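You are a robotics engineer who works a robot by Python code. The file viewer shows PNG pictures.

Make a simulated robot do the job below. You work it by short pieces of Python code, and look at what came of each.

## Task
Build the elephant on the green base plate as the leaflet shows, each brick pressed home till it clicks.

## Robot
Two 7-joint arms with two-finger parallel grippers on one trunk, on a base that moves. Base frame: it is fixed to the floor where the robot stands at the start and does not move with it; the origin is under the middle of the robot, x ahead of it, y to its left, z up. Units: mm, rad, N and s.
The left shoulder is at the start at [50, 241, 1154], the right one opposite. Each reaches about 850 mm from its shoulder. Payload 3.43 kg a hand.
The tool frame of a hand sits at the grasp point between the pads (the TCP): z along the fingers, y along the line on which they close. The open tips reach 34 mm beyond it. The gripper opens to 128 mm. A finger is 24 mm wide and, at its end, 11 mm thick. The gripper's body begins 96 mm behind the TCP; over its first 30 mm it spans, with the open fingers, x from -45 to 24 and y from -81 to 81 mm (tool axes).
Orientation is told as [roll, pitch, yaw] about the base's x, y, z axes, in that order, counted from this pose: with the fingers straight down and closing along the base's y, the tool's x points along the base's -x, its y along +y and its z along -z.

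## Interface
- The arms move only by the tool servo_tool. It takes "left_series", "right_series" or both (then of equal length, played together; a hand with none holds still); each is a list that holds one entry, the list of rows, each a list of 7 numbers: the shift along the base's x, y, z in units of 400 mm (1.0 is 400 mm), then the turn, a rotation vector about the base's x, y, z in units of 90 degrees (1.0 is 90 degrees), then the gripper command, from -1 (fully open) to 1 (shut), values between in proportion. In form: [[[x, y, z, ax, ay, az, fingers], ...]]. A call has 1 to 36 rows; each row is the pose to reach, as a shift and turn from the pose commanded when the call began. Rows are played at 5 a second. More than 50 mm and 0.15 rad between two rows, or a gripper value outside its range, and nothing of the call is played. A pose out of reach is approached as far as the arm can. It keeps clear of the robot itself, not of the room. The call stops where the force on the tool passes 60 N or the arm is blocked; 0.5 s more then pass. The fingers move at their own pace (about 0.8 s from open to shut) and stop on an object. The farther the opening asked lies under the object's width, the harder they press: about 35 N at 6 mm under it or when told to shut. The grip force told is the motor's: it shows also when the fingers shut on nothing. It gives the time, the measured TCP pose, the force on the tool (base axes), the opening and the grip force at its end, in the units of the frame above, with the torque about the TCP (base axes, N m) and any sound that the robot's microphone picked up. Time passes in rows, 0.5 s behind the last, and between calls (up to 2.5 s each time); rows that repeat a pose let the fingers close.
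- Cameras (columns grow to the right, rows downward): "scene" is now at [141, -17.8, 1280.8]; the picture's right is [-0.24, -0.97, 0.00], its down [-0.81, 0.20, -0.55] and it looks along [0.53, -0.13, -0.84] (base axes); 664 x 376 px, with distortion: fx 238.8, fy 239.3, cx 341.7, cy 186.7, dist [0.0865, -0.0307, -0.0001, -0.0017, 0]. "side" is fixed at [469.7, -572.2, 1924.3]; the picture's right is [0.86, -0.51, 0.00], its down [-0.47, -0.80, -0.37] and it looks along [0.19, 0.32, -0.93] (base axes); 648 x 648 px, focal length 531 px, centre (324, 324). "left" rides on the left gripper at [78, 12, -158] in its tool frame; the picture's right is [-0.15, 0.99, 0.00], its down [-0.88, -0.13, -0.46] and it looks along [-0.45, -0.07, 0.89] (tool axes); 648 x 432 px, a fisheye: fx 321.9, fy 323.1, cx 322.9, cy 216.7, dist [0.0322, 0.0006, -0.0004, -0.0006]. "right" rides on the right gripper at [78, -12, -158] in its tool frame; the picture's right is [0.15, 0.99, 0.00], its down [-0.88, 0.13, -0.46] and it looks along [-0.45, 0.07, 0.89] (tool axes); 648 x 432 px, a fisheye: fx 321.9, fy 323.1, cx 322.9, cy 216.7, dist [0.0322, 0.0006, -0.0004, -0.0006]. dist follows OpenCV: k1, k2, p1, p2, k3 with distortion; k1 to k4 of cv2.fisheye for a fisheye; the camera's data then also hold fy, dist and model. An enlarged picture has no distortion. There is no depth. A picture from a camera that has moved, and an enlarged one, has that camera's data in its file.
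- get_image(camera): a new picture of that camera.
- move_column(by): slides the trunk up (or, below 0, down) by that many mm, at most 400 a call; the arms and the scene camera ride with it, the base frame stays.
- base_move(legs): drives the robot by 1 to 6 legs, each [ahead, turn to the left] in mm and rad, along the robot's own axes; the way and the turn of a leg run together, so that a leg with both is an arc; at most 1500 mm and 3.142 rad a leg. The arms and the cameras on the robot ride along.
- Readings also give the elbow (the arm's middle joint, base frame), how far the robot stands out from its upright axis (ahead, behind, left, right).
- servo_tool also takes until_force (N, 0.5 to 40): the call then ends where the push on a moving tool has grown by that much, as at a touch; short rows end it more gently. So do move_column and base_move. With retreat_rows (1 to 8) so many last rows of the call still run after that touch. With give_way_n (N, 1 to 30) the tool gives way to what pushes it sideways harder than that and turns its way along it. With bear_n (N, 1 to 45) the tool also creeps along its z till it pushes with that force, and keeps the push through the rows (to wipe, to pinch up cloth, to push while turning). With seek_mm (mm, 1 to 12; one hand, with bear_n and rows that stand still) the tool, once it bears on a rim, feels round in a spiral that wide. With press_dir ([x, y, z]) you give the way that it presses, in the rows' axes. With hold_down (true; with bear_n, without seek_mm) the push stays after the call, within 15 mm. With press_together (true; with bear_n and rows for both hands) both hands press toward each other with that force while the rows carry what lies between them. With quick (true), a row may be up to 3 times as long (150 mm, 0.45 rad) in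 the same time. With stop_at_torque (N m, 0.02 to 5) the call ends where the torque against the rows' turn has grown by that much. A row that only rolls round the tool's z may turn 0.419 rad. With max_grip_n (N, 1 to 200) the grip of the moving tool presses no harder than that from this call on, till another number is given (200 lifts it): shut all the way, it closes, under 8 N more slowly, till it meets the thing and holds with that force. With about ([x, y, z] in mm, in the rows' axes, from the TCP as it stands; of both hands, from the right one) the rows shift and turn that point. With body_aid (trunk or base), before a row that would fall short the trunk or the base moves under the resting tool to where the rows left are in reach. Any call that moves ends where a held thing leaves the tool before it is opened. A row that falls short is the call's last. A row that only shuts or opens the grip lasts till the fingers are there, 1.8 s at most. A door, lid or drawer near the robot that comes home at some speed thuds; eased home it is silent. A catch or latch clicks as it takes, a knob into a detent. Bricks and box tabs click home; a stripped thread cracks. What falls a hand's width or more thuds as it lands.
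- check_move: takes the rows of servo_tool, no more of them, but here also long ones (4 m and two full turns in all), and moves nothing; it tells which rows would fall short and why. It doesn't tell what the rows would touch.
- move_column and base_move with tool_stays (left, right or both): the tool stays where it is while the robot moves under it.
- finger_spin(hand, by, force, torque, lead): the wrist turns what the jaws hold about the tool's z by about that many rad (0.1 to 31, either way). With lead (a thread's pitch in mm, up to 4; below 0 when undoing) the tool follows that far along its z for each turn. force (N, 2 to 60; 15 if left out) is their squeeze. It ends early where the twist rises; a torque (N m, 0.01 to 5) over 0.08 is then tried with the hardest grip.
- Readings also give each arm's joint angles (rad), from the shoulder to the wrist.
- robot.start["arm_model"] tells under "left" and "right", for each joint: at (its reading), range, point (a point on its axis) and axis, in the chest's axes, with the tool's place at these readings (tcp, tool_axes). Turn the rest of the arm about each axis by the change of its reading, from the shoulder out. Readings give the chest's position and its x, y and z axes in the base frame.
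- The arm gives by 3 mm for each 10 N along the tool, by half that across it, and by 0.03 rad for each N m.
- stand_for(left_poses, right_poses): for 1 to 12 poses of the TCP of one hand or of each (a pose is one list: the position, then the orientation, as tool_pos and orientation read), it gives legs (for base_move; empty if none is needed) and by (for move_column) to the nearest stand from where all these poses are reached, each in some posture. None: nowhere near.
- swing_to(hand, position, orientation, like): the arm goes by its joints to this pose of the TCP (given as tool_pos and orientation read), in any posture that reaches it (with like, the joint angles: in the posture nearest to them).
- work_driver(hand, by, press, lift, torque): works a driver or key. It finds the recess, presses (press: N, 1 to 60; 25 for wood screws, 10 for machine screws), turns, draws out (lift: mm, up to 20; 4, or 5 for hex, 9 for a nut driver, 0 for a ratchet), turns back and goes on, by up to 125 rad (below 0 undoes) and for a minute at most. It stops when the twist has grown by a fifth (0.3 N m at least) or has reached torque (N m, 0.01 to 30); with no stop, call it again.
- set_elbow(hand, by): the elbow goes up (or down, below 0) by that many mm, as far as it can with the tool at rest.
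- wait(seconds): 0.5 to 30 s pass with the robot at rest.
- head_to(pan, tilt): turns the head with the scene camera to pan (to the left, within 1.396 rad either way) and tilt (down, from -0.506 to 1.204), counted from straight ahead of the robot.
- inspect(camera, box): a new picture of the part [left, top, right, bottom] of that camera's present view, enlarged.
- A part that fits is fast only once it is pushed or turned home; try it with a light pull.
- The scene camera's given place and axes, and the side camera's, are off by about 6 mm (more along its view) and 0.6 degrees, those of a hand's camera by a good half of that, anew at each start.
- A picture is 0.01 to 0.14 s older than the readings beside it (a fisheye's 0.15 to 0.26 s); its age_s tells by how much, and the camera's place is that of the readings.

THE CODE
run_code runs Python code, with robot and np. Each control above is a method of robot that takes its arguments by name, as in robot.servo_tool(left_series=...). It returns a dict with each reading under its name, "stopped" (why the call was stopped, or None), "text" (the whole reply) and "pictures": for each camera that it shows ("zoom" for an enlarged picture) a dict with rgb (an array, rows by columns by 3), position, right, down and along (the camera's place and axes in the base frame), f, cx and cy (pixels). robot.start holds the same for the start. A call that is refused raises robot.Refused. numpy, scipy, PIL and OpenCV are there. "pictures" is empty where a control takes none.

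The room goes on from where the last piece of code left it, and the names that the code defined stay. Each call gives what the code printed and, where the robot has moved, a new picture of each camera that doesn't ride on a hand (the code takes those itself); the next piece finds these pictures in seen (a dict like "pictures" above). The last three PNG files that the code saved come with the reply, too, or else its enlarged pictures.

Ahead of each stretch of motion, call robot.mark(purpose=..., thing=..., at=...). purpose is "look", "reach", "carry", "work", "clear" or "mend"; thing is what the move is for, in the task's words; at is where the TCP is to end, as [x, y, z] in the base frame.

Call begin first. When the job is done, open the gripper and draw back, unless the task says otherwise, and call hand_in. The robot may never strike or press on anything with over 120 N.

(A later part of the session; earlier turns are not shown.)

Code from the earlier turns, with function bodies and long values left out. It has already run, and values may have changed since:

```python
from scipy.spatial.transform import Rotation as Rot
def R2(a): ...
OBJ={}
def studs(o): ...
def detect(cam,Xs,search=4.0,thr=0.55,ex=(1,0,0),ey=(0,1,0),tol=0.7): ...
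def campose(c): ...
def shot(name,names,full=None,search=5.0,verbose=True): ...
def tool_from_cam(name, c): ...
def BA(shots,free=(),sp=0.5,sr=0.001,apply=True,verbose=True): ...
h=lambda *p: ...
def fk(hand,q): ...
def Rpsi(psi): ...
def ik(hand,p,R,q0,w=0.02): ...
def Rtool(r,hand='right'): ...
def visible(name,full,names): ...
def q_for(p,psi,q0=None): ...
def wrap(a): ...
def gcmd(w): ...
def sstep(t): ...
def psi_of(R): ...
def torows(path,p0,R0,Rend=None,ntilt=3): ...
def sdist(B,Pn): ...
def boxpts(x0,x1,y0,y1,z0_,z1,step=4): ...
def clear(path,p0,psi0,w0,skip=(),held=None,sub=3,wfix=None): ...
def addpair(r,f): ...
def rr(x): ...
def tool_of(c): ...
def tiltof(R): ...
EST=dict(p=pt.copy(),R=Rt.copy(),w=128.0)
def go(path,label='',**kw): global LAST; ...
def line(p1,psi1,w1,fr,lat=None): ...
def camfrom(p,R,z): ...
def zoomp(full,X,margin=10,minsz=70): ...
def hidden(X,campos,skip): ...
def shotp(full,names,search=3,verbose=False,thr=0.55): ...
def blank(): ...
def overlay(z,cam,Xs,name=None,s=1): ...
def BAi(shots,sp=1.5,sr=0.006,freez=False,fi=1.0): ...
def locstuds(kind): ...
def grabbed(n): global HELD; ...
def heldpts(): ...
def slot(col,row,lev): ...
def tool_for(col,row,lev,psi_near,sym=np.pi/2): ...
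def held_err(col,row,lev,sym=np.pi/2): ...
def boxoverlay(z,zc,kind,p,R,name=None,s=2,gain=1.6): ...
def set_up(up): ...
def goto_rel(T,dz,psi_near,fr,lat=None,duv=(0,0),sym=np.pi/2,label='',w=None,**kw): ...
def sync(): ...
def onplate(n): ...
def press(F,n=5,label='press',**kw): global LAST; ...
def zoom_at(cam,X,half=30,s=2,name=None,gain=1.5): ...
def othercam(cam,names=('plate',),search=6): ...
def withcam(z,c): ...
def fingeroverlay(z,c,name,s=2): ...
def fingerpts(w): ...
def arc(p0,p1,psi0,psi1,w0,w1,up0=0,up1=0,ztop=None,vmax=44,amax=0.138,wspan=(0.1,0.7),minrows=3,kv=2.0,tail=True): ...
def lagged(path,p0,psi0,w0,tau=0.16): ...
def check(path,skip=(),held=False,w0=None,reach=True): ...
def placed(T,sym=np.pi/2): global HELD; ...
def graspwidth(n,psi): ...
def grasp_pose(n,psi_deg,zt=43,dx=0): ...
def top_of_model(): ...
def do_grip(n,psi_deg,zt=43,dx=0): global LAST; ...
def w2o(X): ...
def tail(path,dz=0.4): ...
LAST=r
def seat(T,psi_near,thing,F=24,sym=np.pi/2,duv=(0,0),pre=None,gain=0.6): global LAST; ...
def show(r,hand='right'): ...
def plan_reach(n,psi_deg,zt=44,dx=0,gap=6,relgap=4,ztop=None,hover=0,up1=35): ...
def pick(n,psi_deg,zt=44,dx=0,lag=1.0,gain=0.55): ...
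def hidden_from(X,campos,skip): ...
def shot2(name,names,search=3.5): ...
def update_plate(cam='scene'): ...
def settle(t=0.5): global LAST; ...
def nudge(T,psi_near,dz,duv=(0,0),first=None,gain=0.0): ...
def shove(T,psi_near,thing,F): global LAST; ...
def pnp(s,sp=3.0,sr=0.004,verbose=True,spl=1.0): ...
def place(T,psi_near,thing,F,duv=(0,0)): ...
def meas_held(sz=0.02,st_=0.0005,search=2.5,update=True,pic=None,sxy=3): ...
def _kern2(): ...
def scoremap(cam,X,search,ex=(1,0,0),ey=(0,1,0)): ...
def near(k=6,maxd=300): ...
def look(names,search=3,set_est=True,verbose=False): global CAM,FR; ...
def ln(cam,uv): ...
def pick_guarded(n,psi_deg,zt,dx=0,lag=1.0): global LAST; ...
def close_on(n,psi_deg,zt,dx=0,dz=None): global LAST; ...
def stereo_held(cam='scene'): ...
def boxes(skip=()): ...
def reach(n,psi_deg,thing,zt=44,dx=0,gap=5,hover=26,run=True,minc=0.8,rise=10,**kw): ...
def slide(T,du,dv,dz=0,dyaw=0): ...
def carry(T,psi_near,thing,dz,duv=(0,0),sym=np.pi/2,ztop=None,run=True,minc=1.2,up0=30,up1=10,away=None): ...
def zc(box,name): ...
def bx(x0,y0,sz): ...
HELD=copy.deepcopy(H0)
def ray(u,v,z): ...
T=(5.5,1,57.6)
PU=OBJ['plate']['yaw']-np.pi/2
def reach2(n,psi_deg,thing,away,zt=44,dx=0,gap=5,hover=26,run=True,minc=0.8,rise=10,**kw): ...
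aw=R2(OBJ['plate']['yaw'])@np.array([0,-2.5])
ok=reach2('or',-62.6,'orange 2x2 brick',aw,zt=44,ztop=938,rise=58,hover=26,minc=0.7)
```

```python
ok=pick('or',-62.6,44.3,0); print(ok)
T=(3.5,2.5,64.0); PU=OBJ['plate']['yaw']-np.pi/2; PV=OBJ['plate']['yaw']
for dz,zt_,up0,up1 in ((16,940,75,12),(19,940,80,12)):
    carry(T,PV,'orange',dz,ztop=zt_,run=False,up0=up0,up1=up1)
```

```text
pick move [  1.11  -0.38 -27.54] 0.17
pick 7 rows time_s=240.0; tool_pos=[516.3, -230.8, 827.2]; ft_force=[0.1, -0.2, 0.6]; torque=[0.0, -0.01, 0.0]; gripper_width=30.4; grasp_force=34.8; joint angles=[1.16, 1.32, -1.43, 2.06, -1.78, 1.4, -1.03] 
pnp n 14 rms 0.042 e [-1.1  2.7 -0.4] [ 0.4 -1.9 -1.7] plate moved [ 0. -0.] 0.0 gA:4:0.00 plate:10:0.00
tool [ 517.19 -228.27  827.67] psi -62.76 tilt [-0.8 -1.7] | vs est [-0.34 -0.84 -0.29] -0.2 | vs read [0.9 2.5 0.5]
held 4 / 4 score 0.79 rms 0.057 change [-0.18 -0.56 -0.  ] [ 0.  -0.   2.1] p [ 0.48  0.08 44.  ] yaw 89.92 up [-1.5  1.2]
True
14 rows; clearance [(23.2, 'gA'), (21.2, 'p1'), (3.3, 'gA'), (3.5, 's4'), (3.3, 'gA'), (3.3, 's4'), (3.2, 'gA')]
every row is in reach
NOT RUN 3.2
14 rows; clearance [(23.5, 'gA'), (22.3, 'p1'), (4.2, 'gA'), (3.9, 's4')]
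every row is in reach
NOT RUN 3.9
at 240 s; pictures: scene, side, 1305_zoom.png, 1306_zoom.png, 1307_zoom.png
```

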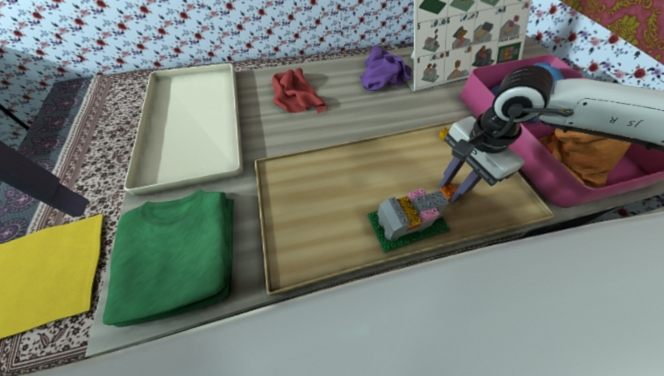

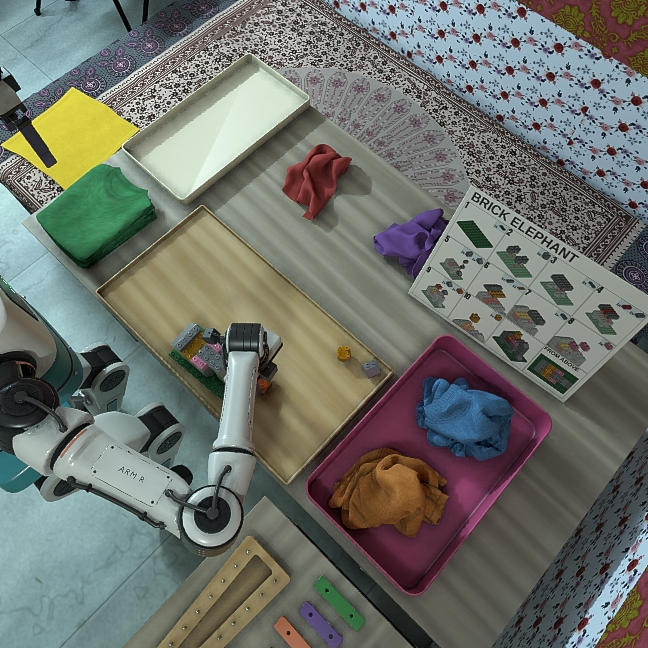

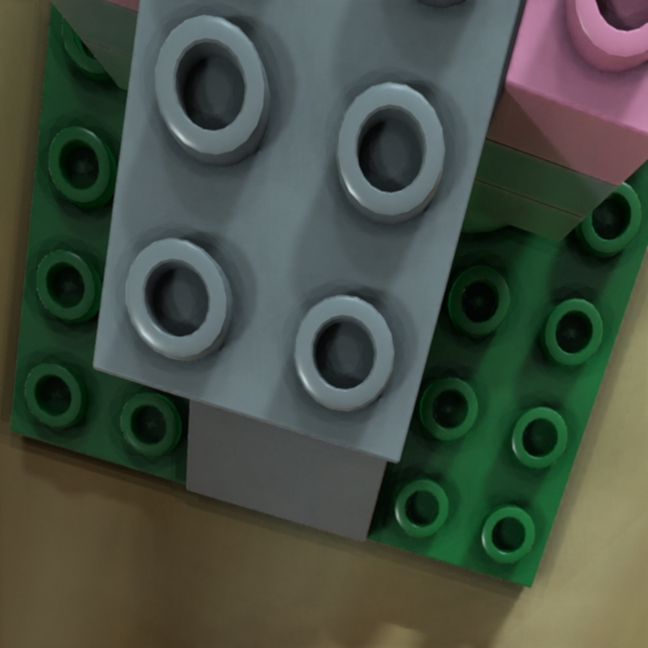

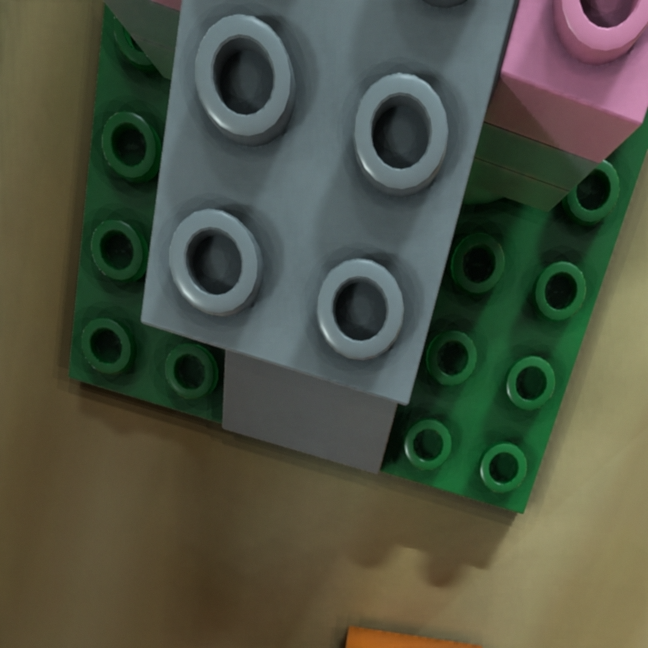

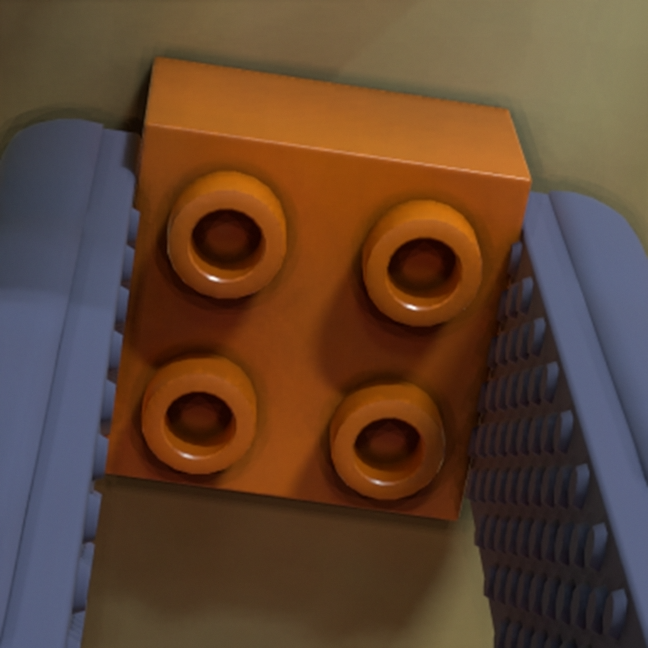

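```python
ok=carry(T,PV,'orange 2x2 brick',19,ztop=940,up0=80,up1=12); print(ok)
```

```text
14 rows; clearance [(23.5, 'gA'), (22.3, 'p1'), (4.2, 'gA'), (3.9, 's4')]
every row is in reach
carry 14 rows time_s=243.0; tool_pos=[431.3, -108.5, 917.9]; ft_force=[-0.7, -0.8, 0.8]; torque=[0.0, -0.05, 0.01]; gripper_width=30.4; grasp_force=35.1; joint angles=[1.35, 1.02, -1.34, 2.35, -1.62, 1.68, -0.34] 
pnp n 17 rms 0.06 e [0.4 1.8 1.9] [ 1.2 -0.4  0.7] plate moved [-0. -0.] -0.0 s4:4:0.03 yp:1:0.25 plate:6:0.00 gA:6:0.02
tool [ 433.23 -105.59  918.02] psi -69.39 tilt [ 5.1 -0.5] | vs est [-0.08 -0.15  0.95] 0.31 | vs read [1.9 2.9 0.1]
held 4 / 4 score 0.8 rms 0.085 change [-0.   -0.08 -0.  ] [ 0.  -0.   0.7] p [ 0.47 -0.   44.  ] yaw 89.96 up [-1.4  1.2]
brick vs seat: u -0.15 v -0.16 z 19.95 yaw 0.28 deg, lean(u,v) [ 6.1 -1.1] mrad
True
at 243 s; pictures: scene, side, 1316_zoom.png, 1317_zoom.png, 1318_zoom.png
```

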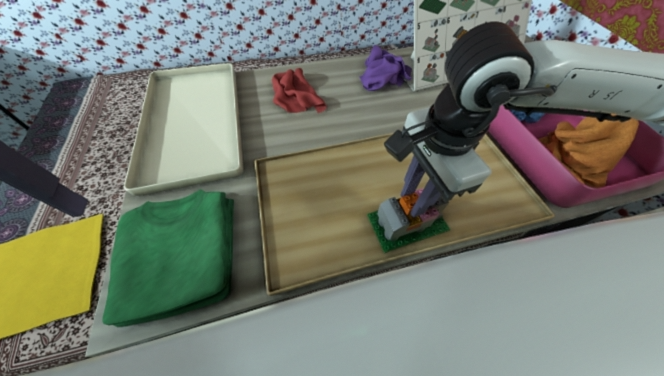

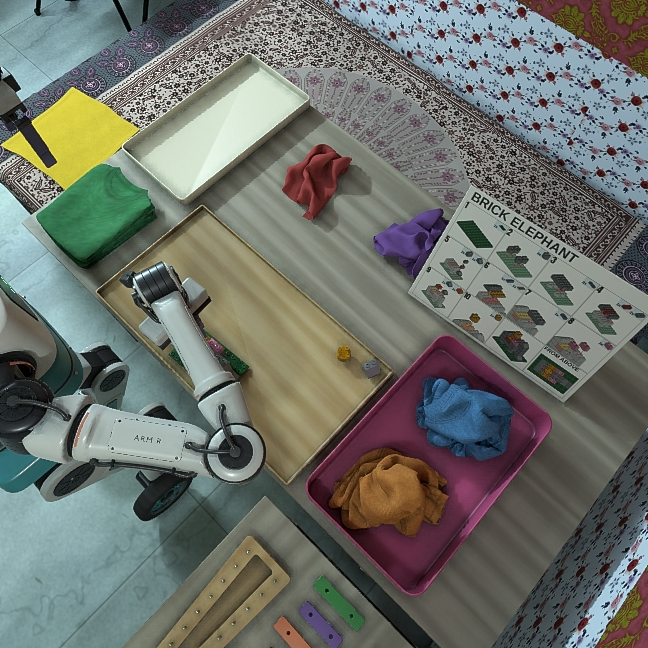

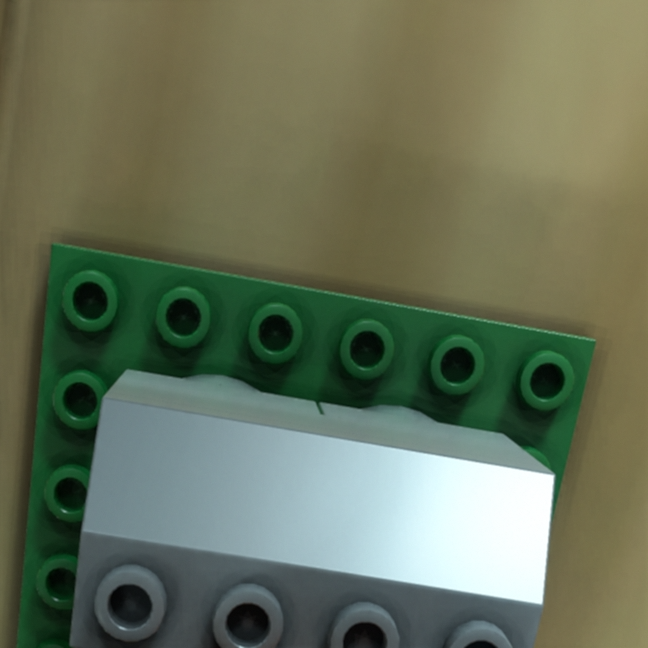

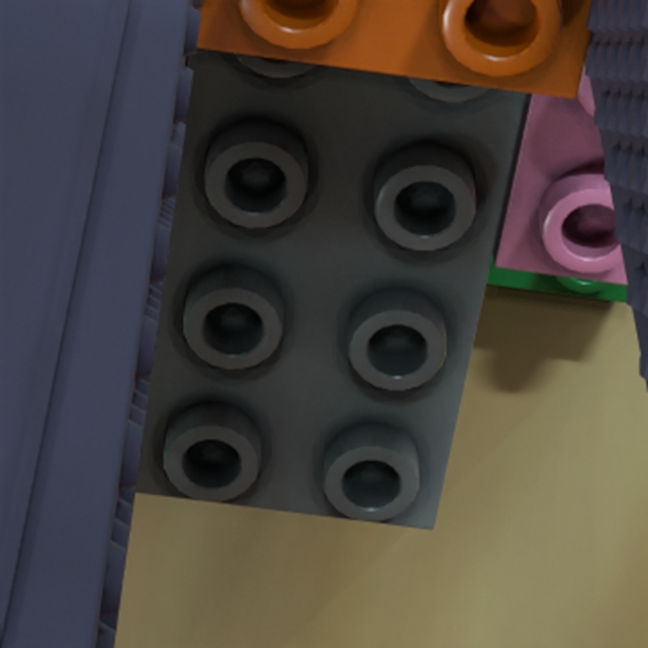

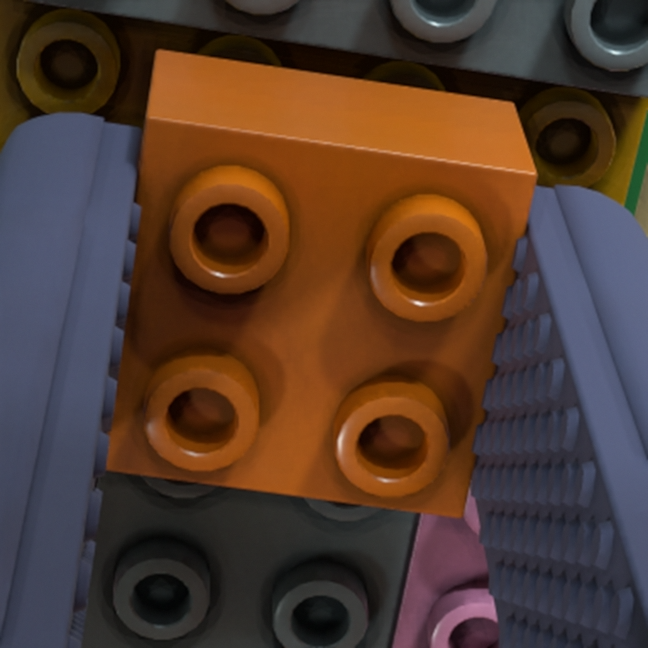

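```python
def lower(T,psi_near,thing,dz,duv=(0,0),F=3.5,step=3.0,gain=0.0):
    global LAST
    pS,RS,_=tool_for(*T,psi_near); psi=psi_of(RS)
    robot.mark(purpose='carry',thing='set on its studs: '+thing,at=pS.round(1).tolist())
    RS=Rot.from_rotvec((1-gain)*np.r_[Rot.from_matrix(EST['R']@RS.T).as_rotvec()[:2],0]).as_matrix()@RS
    tgt=slot(*T)-RS@HELD['p']+np.r_[R2(OBJ['plate']['yaw'])@np.array(duv,float),dz]
    Rend=Rot.from_matrix(RS@Rpsi(psi).T).as_rotvec()
    D=EST['p'][2]-tgt[2]; n=int(np.ceil(D/step))
    fz=[0.5/n]+list(np.linspace(0,1,n+1)[1:])
    path=line(tgt,psi,EST['w'],fz,[0.8]+[1]*(len(fz)-1))
    z0=EST['p'][2]; prev=LAST
    r=go(path,'lower',Rend=Rend,until_force=F)
    EST['p'][2]=z0+r['right_tool_pos'][2]-prev['right_tool_pos'][2]
    look(near(),search=4); meas_held(); return held_err(*T)
e=lower(T,PV,'orange 2x2 brick',1.5,duv=(-0.05,-0.05)); print(e)
ok=False
if e[2]<3.7 and np.abs(e[:2]).max()<0.6: ok=shove(T,PV,'orange 2x2 brick',24)
print(ok)
```

```text
lower 8 rows time_s=244.6; tool_pos=[432.1, -106.7, 911.4]; ft_force=[0.5, 0.0, 1.1]; torque=[-0.01, -0.02, 0.02]; gripper_width=30.4; grasp_force=35.4; joint angles=[1.33, 1.02, -1.35, 2.35, -1.65, 1.67, -0.33] | STOP: stopped in row 6 (right hand): the force on the tool changed by as much as 
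pnp n 16 rms 0.044 e [-1.1  0.9  0.3] [ 1.5 -0.1  0.7] plate moved [ 0. -0.] -0.0 s4:4:0.02 plate:6:0.00 gA:6:0.01
tool [ 433.16 -105.14  910.44] psi -69.88 tilt [ 5.4 -0.4] | vs est [-0.87 -1.35 -1.07] -0.04 | vs read [ 1.1  1.6 -1. ]
held 4 / 4 score 0.8 rms 0.084 change [-0.01  0.   -0.  ] [ 0. -0.  0.] p [ 0.46  0.   44.  ] yaw 89.96 up [-1.4  1.2]
brick vs seat: u -0.60 v -0.06 z 12.38 yaw -0.22 deg, lean(u,v) [ 6.3 -1.1] mrad
[-0.60293363 -0.06123101 12.38192981]
False
at 245 s; pictures: scene, side, 1323_zoom.png, 1324_zoom.png, 1325_zoom.png
```

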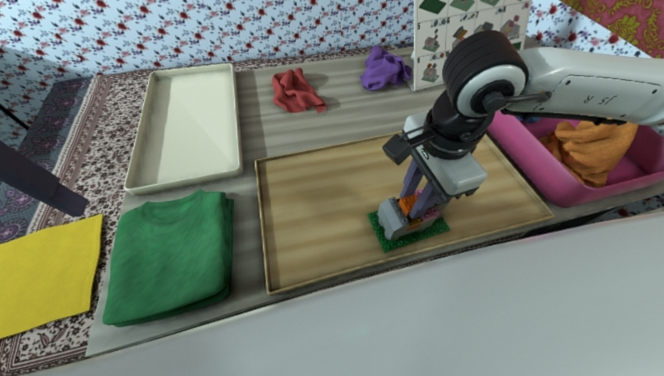

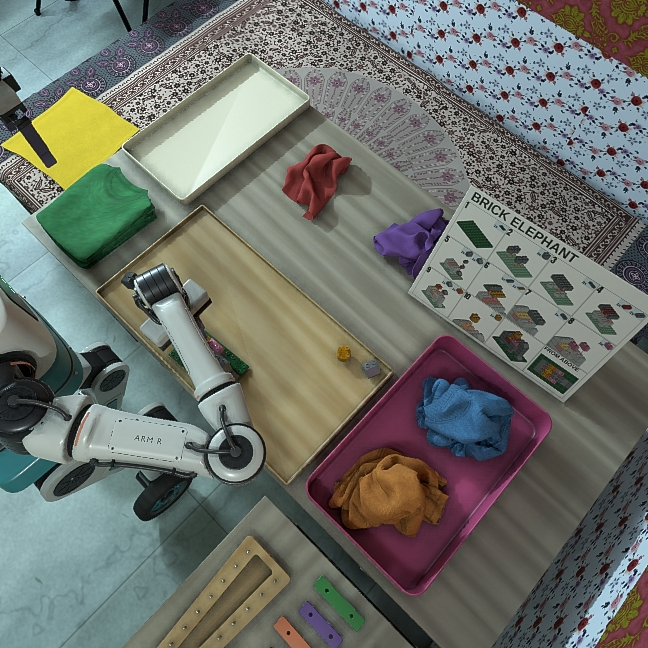

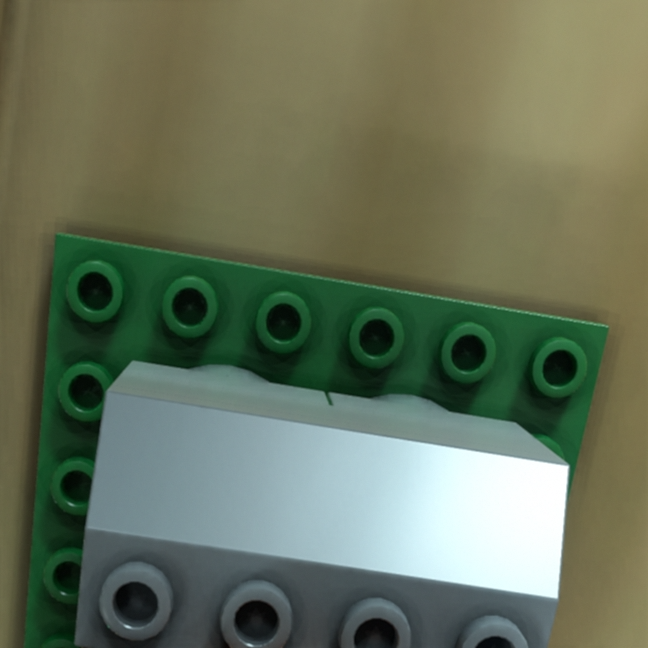

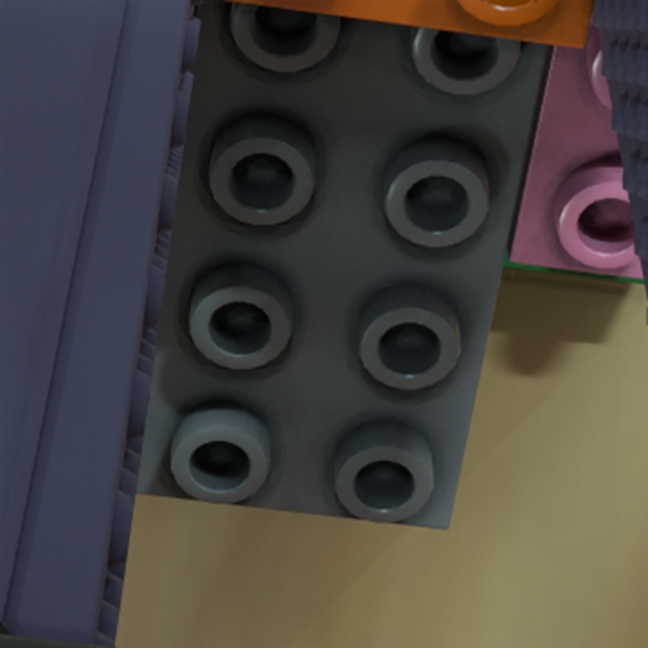

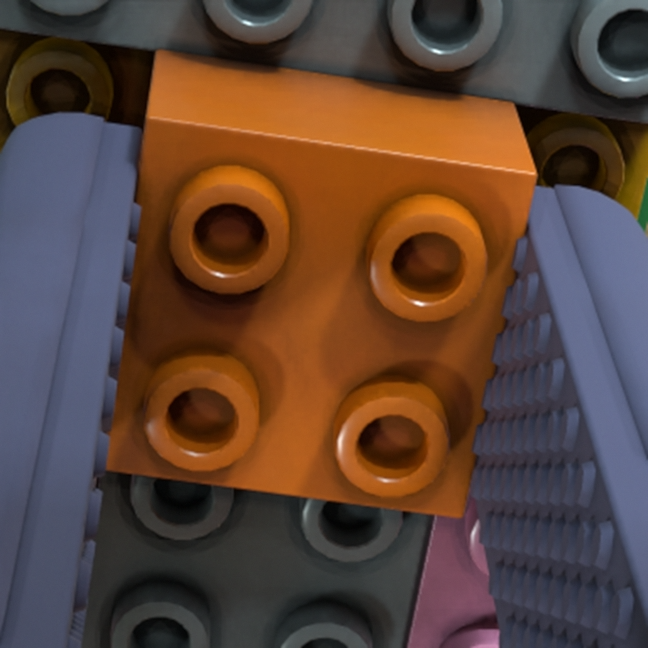

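```python
e=slide(T,0.7,0.05,0.0,dyaw=0.002); print(e)
```

```text
slide 4 rows time_s=245.5; tool_pos=[432.5, -108.1, 911.1]; ft_force=[-0.1, -0.3, -0.6]; torque=[0.03, 0.01, 0.02]; gripper_width=30.4; grasp_force=35.7; joint angles=[1.33, 1.02, -1.35, 2.36, -1.65, 1.67, -0.33] 
pnp n 16 rms 0.039 e [0.1 1.1 0.3] [ 2.8 -2.1  1.1] plate moved [-0. -0.] -0.0 s4:4:0.02 plate:6:0.00 gA:6:0.02
tool [ 432.87 -106.11  910.44] psi -69.86 tilt [ 4.6 -1.2] | vs est [-0.58 -0.34 -0.01] -0.09 | vs read [ 0.4  2.  -0.7]
held 4 / 4 score 0.8 rms 0.084 change [-0.  0. -0.] [ 0. -0. -0.] p [ 0.46  0.   44.  ] yaw 89.96 up [-1.3  1.2]
brick vs seat: u 0.26 v -0.65 z 12.38 yaw -0.19 deg, lean(u,v) [ 5.2 -1.5] mrad
[ 0.26219192 -0.65043176 12.37504036]
at 246 s; pictures: scene, side, 1330_zoom.png, 1331_zoom.png, 1332_zoom.png
```

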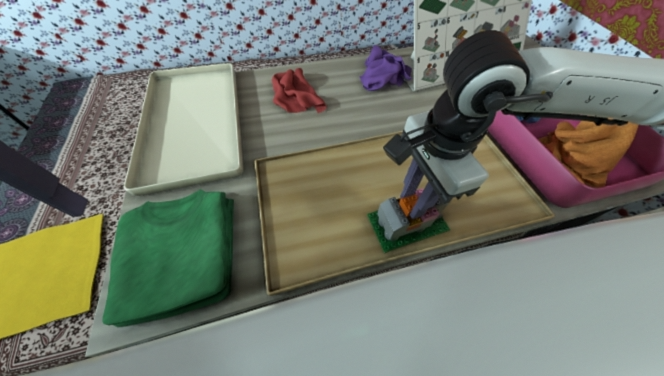

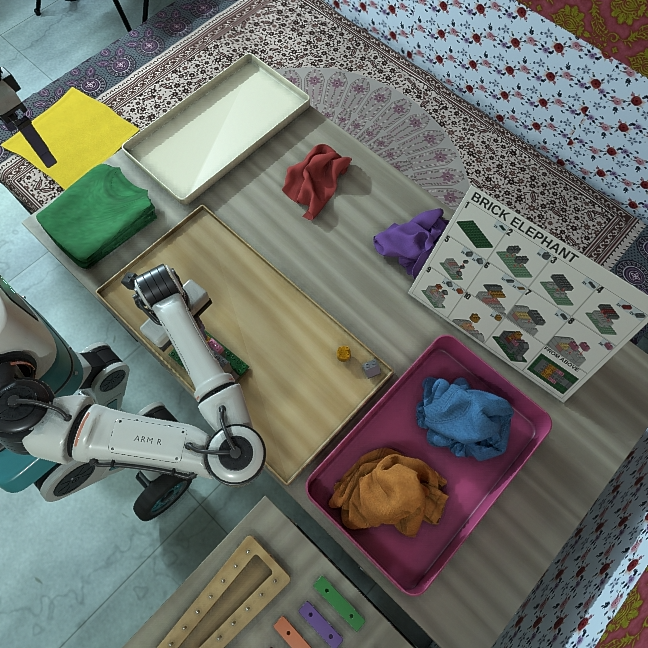

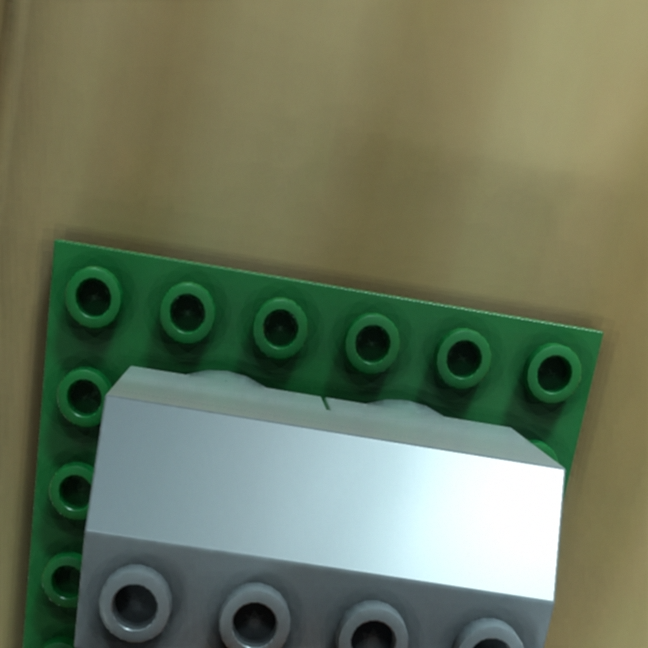

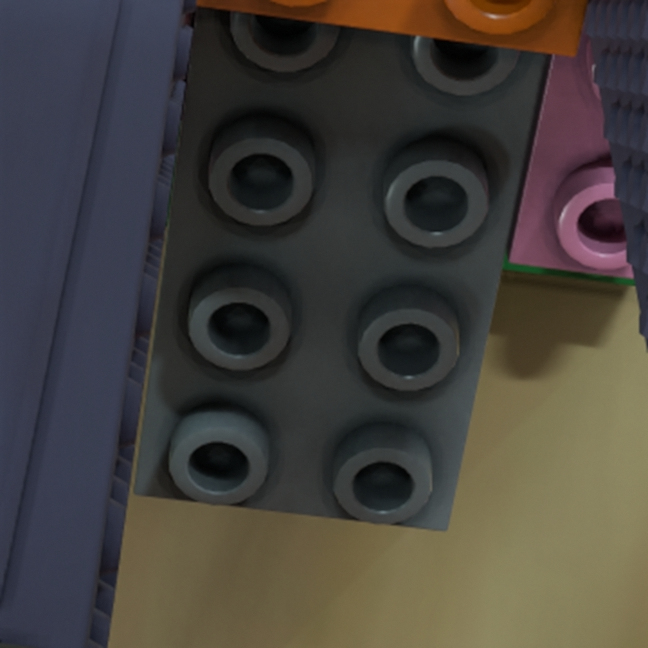

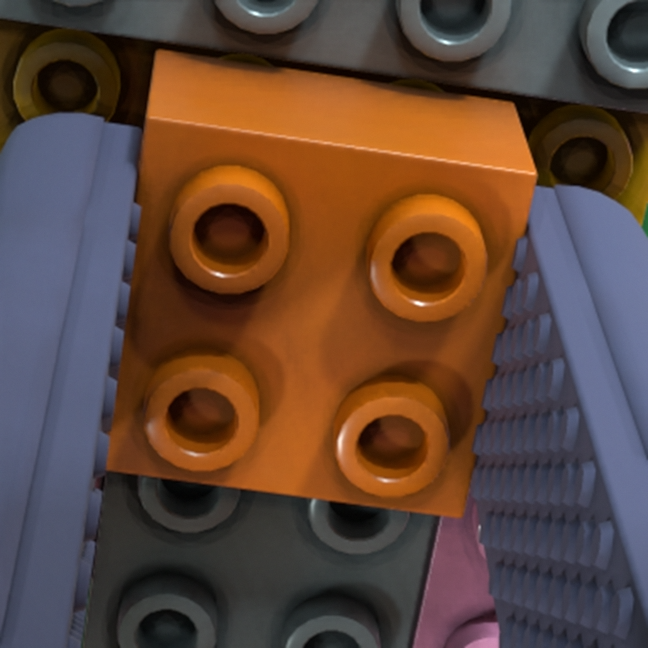

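```python
e=lower(T,PV,'orange 2x2 brick',1.5,duv=(0.15,-0.1)); print(e)
ok=False
if e[2]<3.7 and np.abs(e[:2]).max()<0.6: ok=shove(T,PV,'orange 2x2 brick',24)
print(ok)
```

```text
lower 5 rows time_s=247.3; tool_pos=[433.4, -107.9, 901.1]; ft_force=[0.3, -0.3, -0.1]; torque=[0.01, 0.01, -0.07]; gripper_width=30.4; grasp_force=34.7; joint angles=[1.31, 1.02, -1.36, 2.35, -1.68, 1.65, -0.35] | STOP: stopped in row 5 (right hand): the force on the tool changed by as much as 
pnp n 18 rms 0.055 e [-0.5  2.  -1.5] [-0.9 -1.9 -0.2] plate moved [ 0. -0.] 0.0 s4:4:0.02 plate:6:0.01 gA:8:0.04
tool [ 433.33 -105.71  901.02] psi -69.46 tilt [ 3.8 -2.5] | vs est [-0.45  0.2   0.58] 0.05 | vs read [-0.1  2.2 -0.1]
held 4 / 4 score 0.81 rms 0.074 change [-0.01  0.01 -0.  ] [ 0.  -0.  -0.1] p [ 0.45  0.01 44.  ] yaw 89.95 up [-1.3  1.2]
brick vs seat: u 0.11 v -0.04 z 2.96 yaw 0.20 deg, lean(u,v) [ 4.  -2.5] mrad
[ 0.10705404 -0.04161677  2.95768353]
time_s=249.3; tool_pos=[434.5, -107.1, 897.5]; ft_force=[1.9, -0.1, 2.7]; torque=[-0.05, 0.07, 0.02]; gripper_width=30.4; grasp_force=35.3; joint angles=[1.3, 1.02, -1.36, 2.35, -1.69, 1.65, -0.35] | STOP: stopped in row 8 (right hand): the force on the tool changed by as much as 
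  extra {'heard': 'click'}
pnp n 18 rms 0.055 e [-0.6  1.3  1.1] [ 0.   1.3 -1.5] plate moved [ 0. -0.] 0.0 s4:4:0.04 plate:6:0.00 gA:8:0.03
tool [ 433.43 -105.71  897.84] psi -69.5 tilt [ 4.2 -0.8] | vs est [ 0.1  -0.    0.42] -0.03 | vs read [-1.1  1.4  0.3]
held 4 / 4 score 0.81 rms 0.066 change [-0.01 -0.   -0.  ] [ 0. -0. -0.] p [ 0.44  0.01 44.  ] yaw 89.95 up [-1.3  1.2]
brick vs seat: u 0.12 v -0.01 z -0.22 yaw 0.17 deg, lean(u,v) [ 4.9 -1.1] mrad
HEARD click OK
True
at 249 s; pictures: scene, side, 1343_zoom.png, 1344_zoom.png, 1345_zoom.png
```

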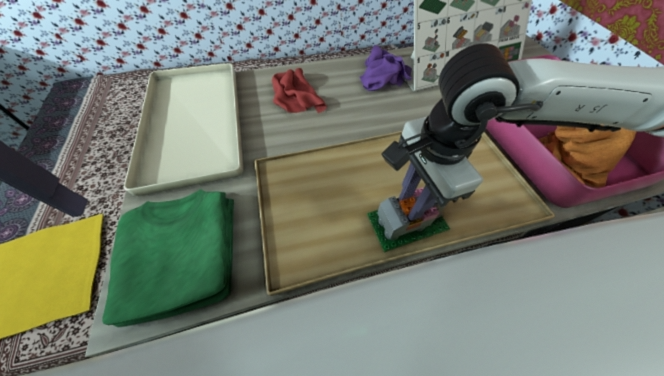

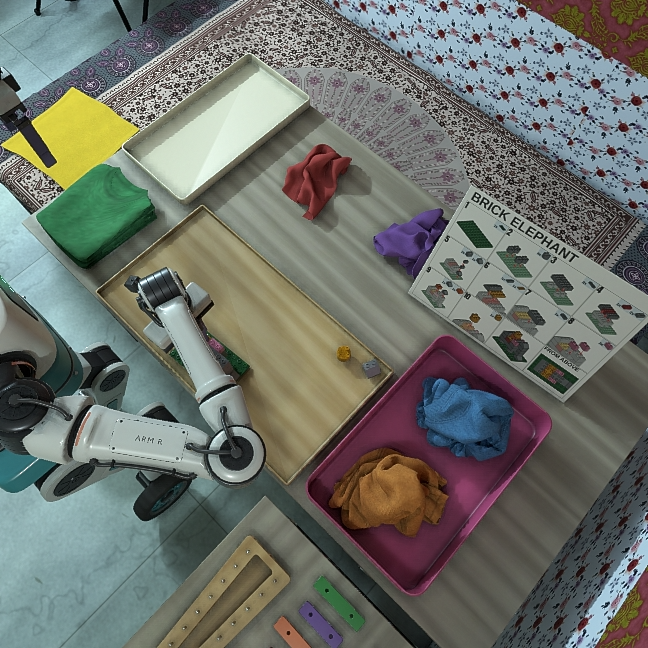

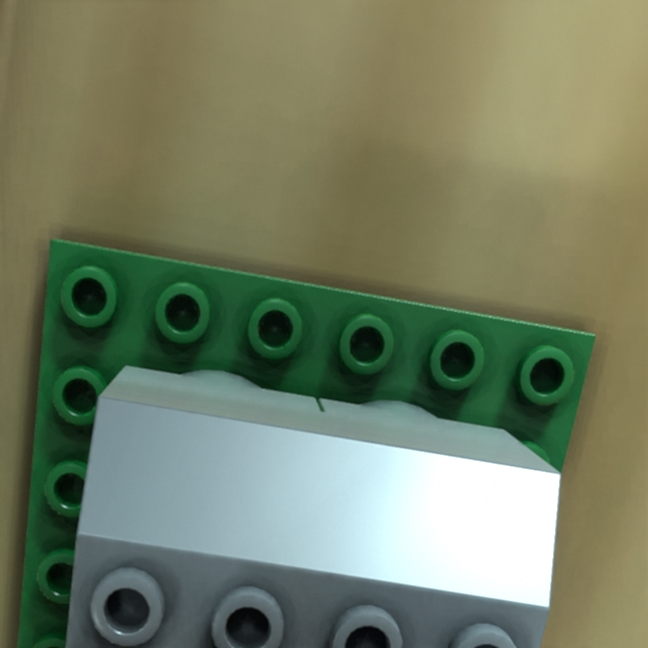

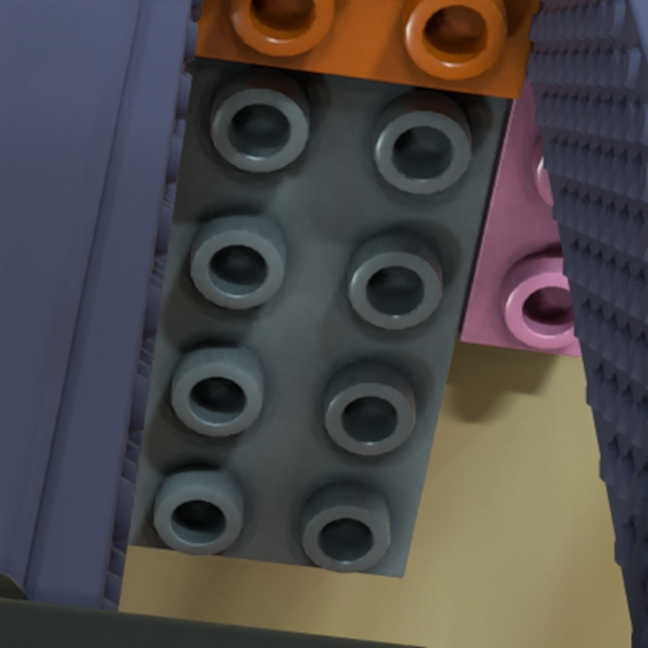

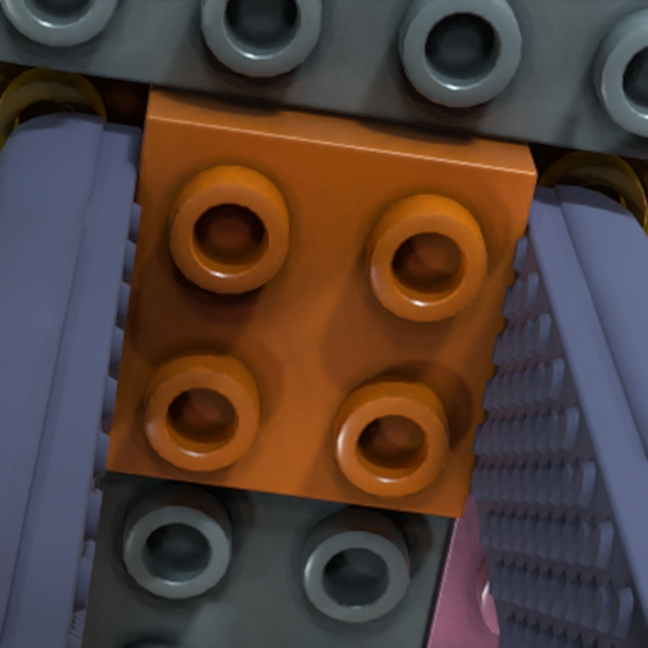

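```python
placed(T)
print(OBJ['sA'], locstuds('s2'), studs(OBJ['sA']))
for zt in (44,48.3):
  for dx in (0,4,6):
    for gap in (2,3,5):
        tgt,psi=grasp_pose('sA',-96.2,zt,dx); w=32+2*gap
        print(zt,dx,gap,sdist(boxes(['sA']),fingerpts(w)@Rpsi(psi).T+tgt))
reach('sA',-96.2,'grey 2x2 slope',zt=48.3,dx=4,run=False,ztop=935,rise=30,hover=20)
z=zoom_at('scene',np.array([743,-322,795.]),60,name='a.png')
z=zoom_at('side',np.array([743,-322,795.]),70,name='b.png')
```

```text
{'kind': 's2', 'x': np.float64(743.169473128676), 'y': np.float64(-321.777364703699), 'yaw': np.float64(-0.10897950011625901), 'zb': np.float64(783.6607096173591)} [[-8.   8.  23.6]
 [ 8.   8.  23.6]] [[ 736.08704355 -312.95471254  807.26070962]
 [ 751.9921253  -314.69493512  807.26070962]]
44 0 2 (-2.5, 'wall1')
44 0 3 (-3.0, 'wall1')
44 0 5 (-3.0, 'wall1')
44 4 2 (-2.9, 'wall1')
44 4 3 (-2.7, 'wall1')
44 4 5 (-2.9, 'wall1')
44 6 2 (-2.8, 'wall1')
44 6 3 (-3.0, 'wall1')
44 6 5 (-3.0, 'wall1')
48.3 0 2 (0.8, 'wall1')
48.3 0 3 (0.8, 'wall1')
48.3 0 5 (0.8, 'wall1')
48.3 4 2 (0.8, 'wall1')
48.3 4 3 (0.8, 'wall1')
48.3 4 5 (0.8, 'wall1')
48.3 6 2 (0.8, 'wall1')
48.3 6 3 (0.8, 'wall1')
48.3 6 5 (0.8, 'wall1')
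18 rows; clearance [(3.1, 'yp'), (3.2, 'p2'), (3.9, 'or'), (16.6, 'gA'), (11.9, 'sA')]
every row is in reach
at grasp (0.8, 'wall1')
NOT RUN
at 249 s; pictures: scene, side, a.png, b.png
```

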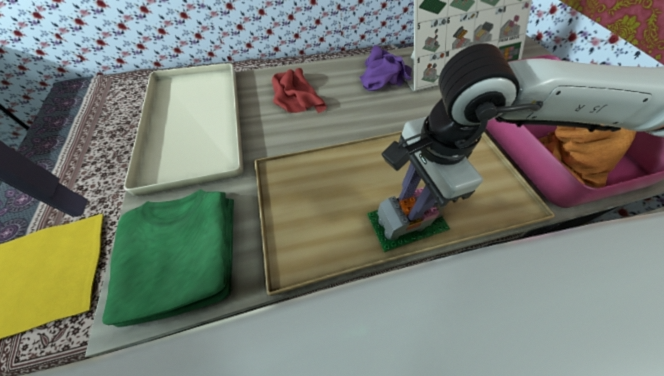

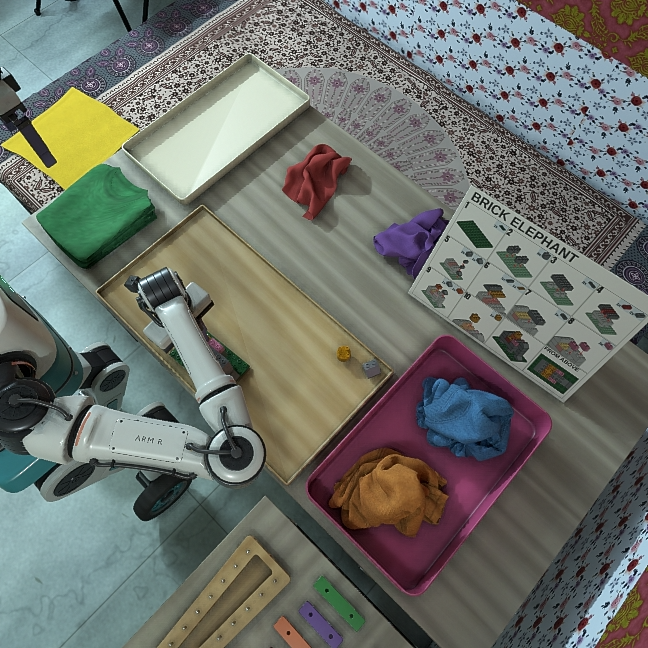

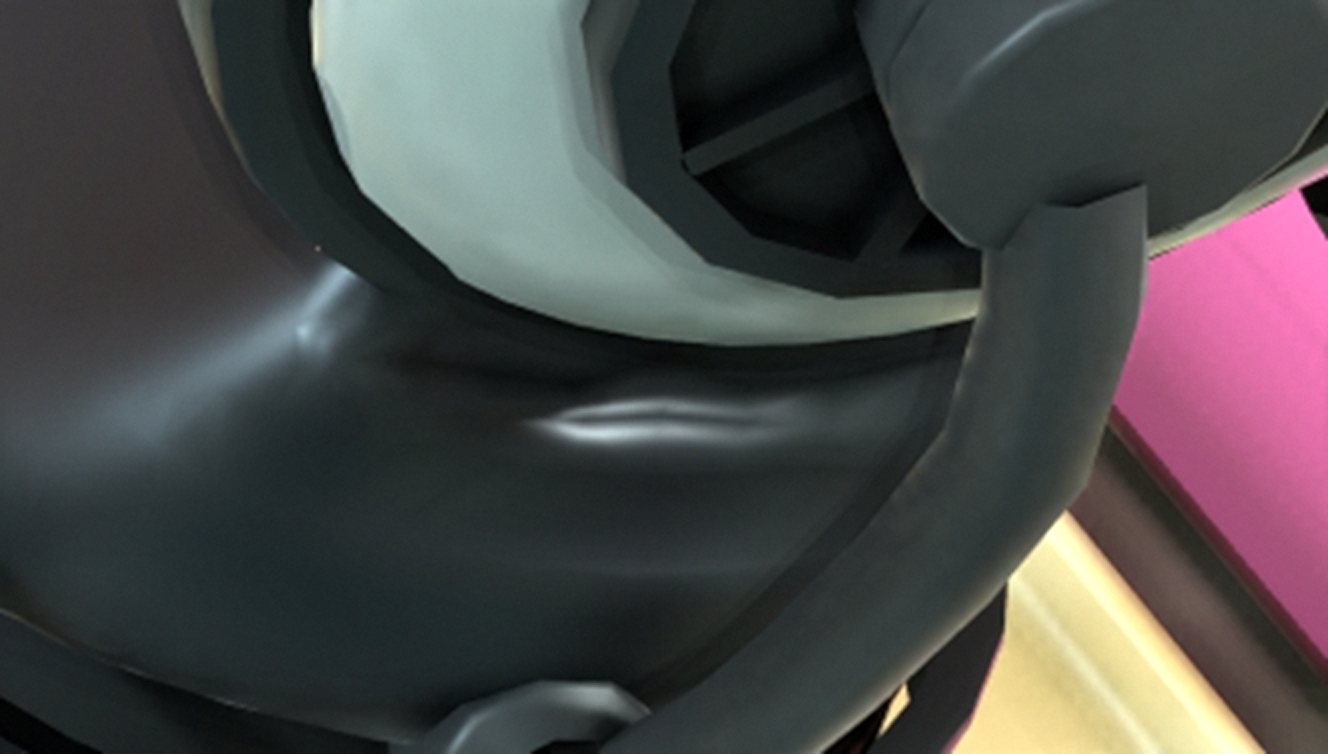

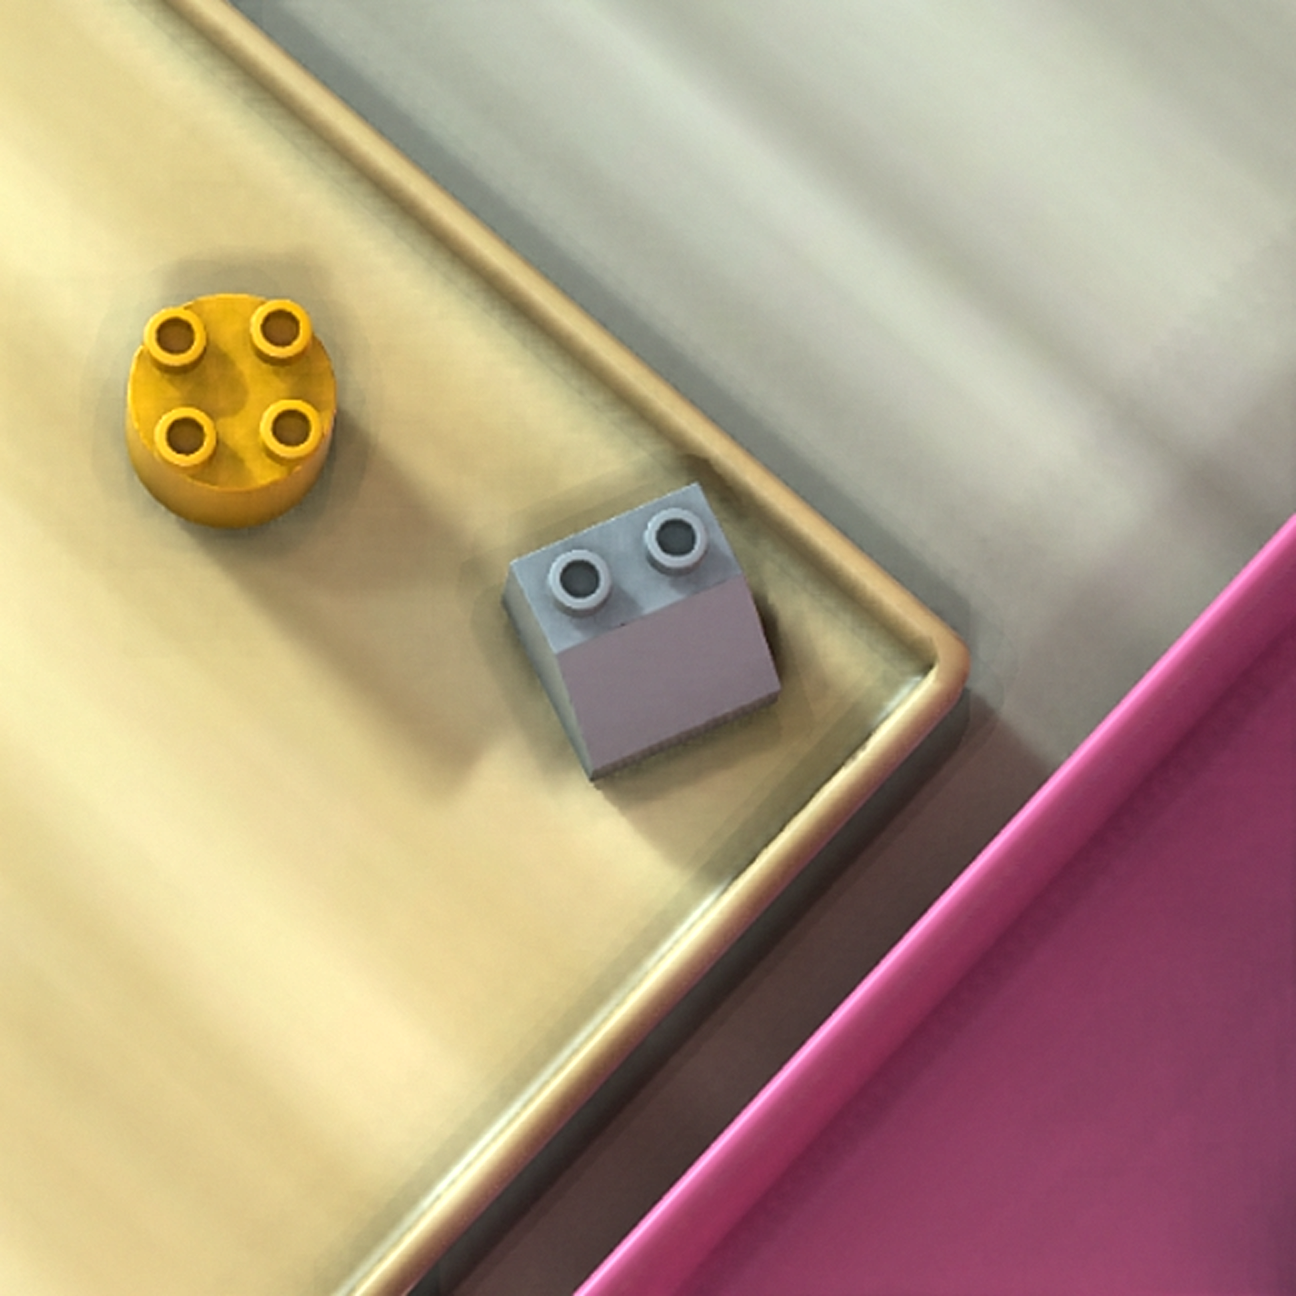

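```python
ok=reach('sA',-96.2,'grey 2x2 slope (forehead)',zt=48.3,dx=4,ztop=938,rise=30,hover=20,minc=2); print(ok)
```

```text
19 rows; clearance [(3.1, 'yp'), (3.2, 'p2'), (3.9, 'or'), (18.9, 'gA'), (11.9, 'sA')]
every row is in reach
at grasp (0.8, 'wall1')
reach 19 rows time_s=253.2; tool_pos=[744.7, -319.1, 852.5]; ft_force=[0.6, 0.1, 0.1]; torque=[0.02, 0.02, -0.02]; gripper_width=42.4; grasp_force=0.0; joint angles=[1.34, 0.84, -1.34, 0.78, -1.73, 1.52, -1.25] 
pnp n 6 rms 0.028 e [1.1 3.1 1. ] [1.  1.4 0.2] plate moved [0. 0.] 0.0 ry:4:0.00 sA:2:0.00
tool [ 745.29 -317.04  852.54] psi -96.54 tilt [-2.1  6.4] | vs est [1.68 0.77 0.58] -0.3 | vs read [0.6 2.1 0. ]
True
at 253 s; pictures: scene, side, 1356_zoom.png, 1357_zoom.png
```

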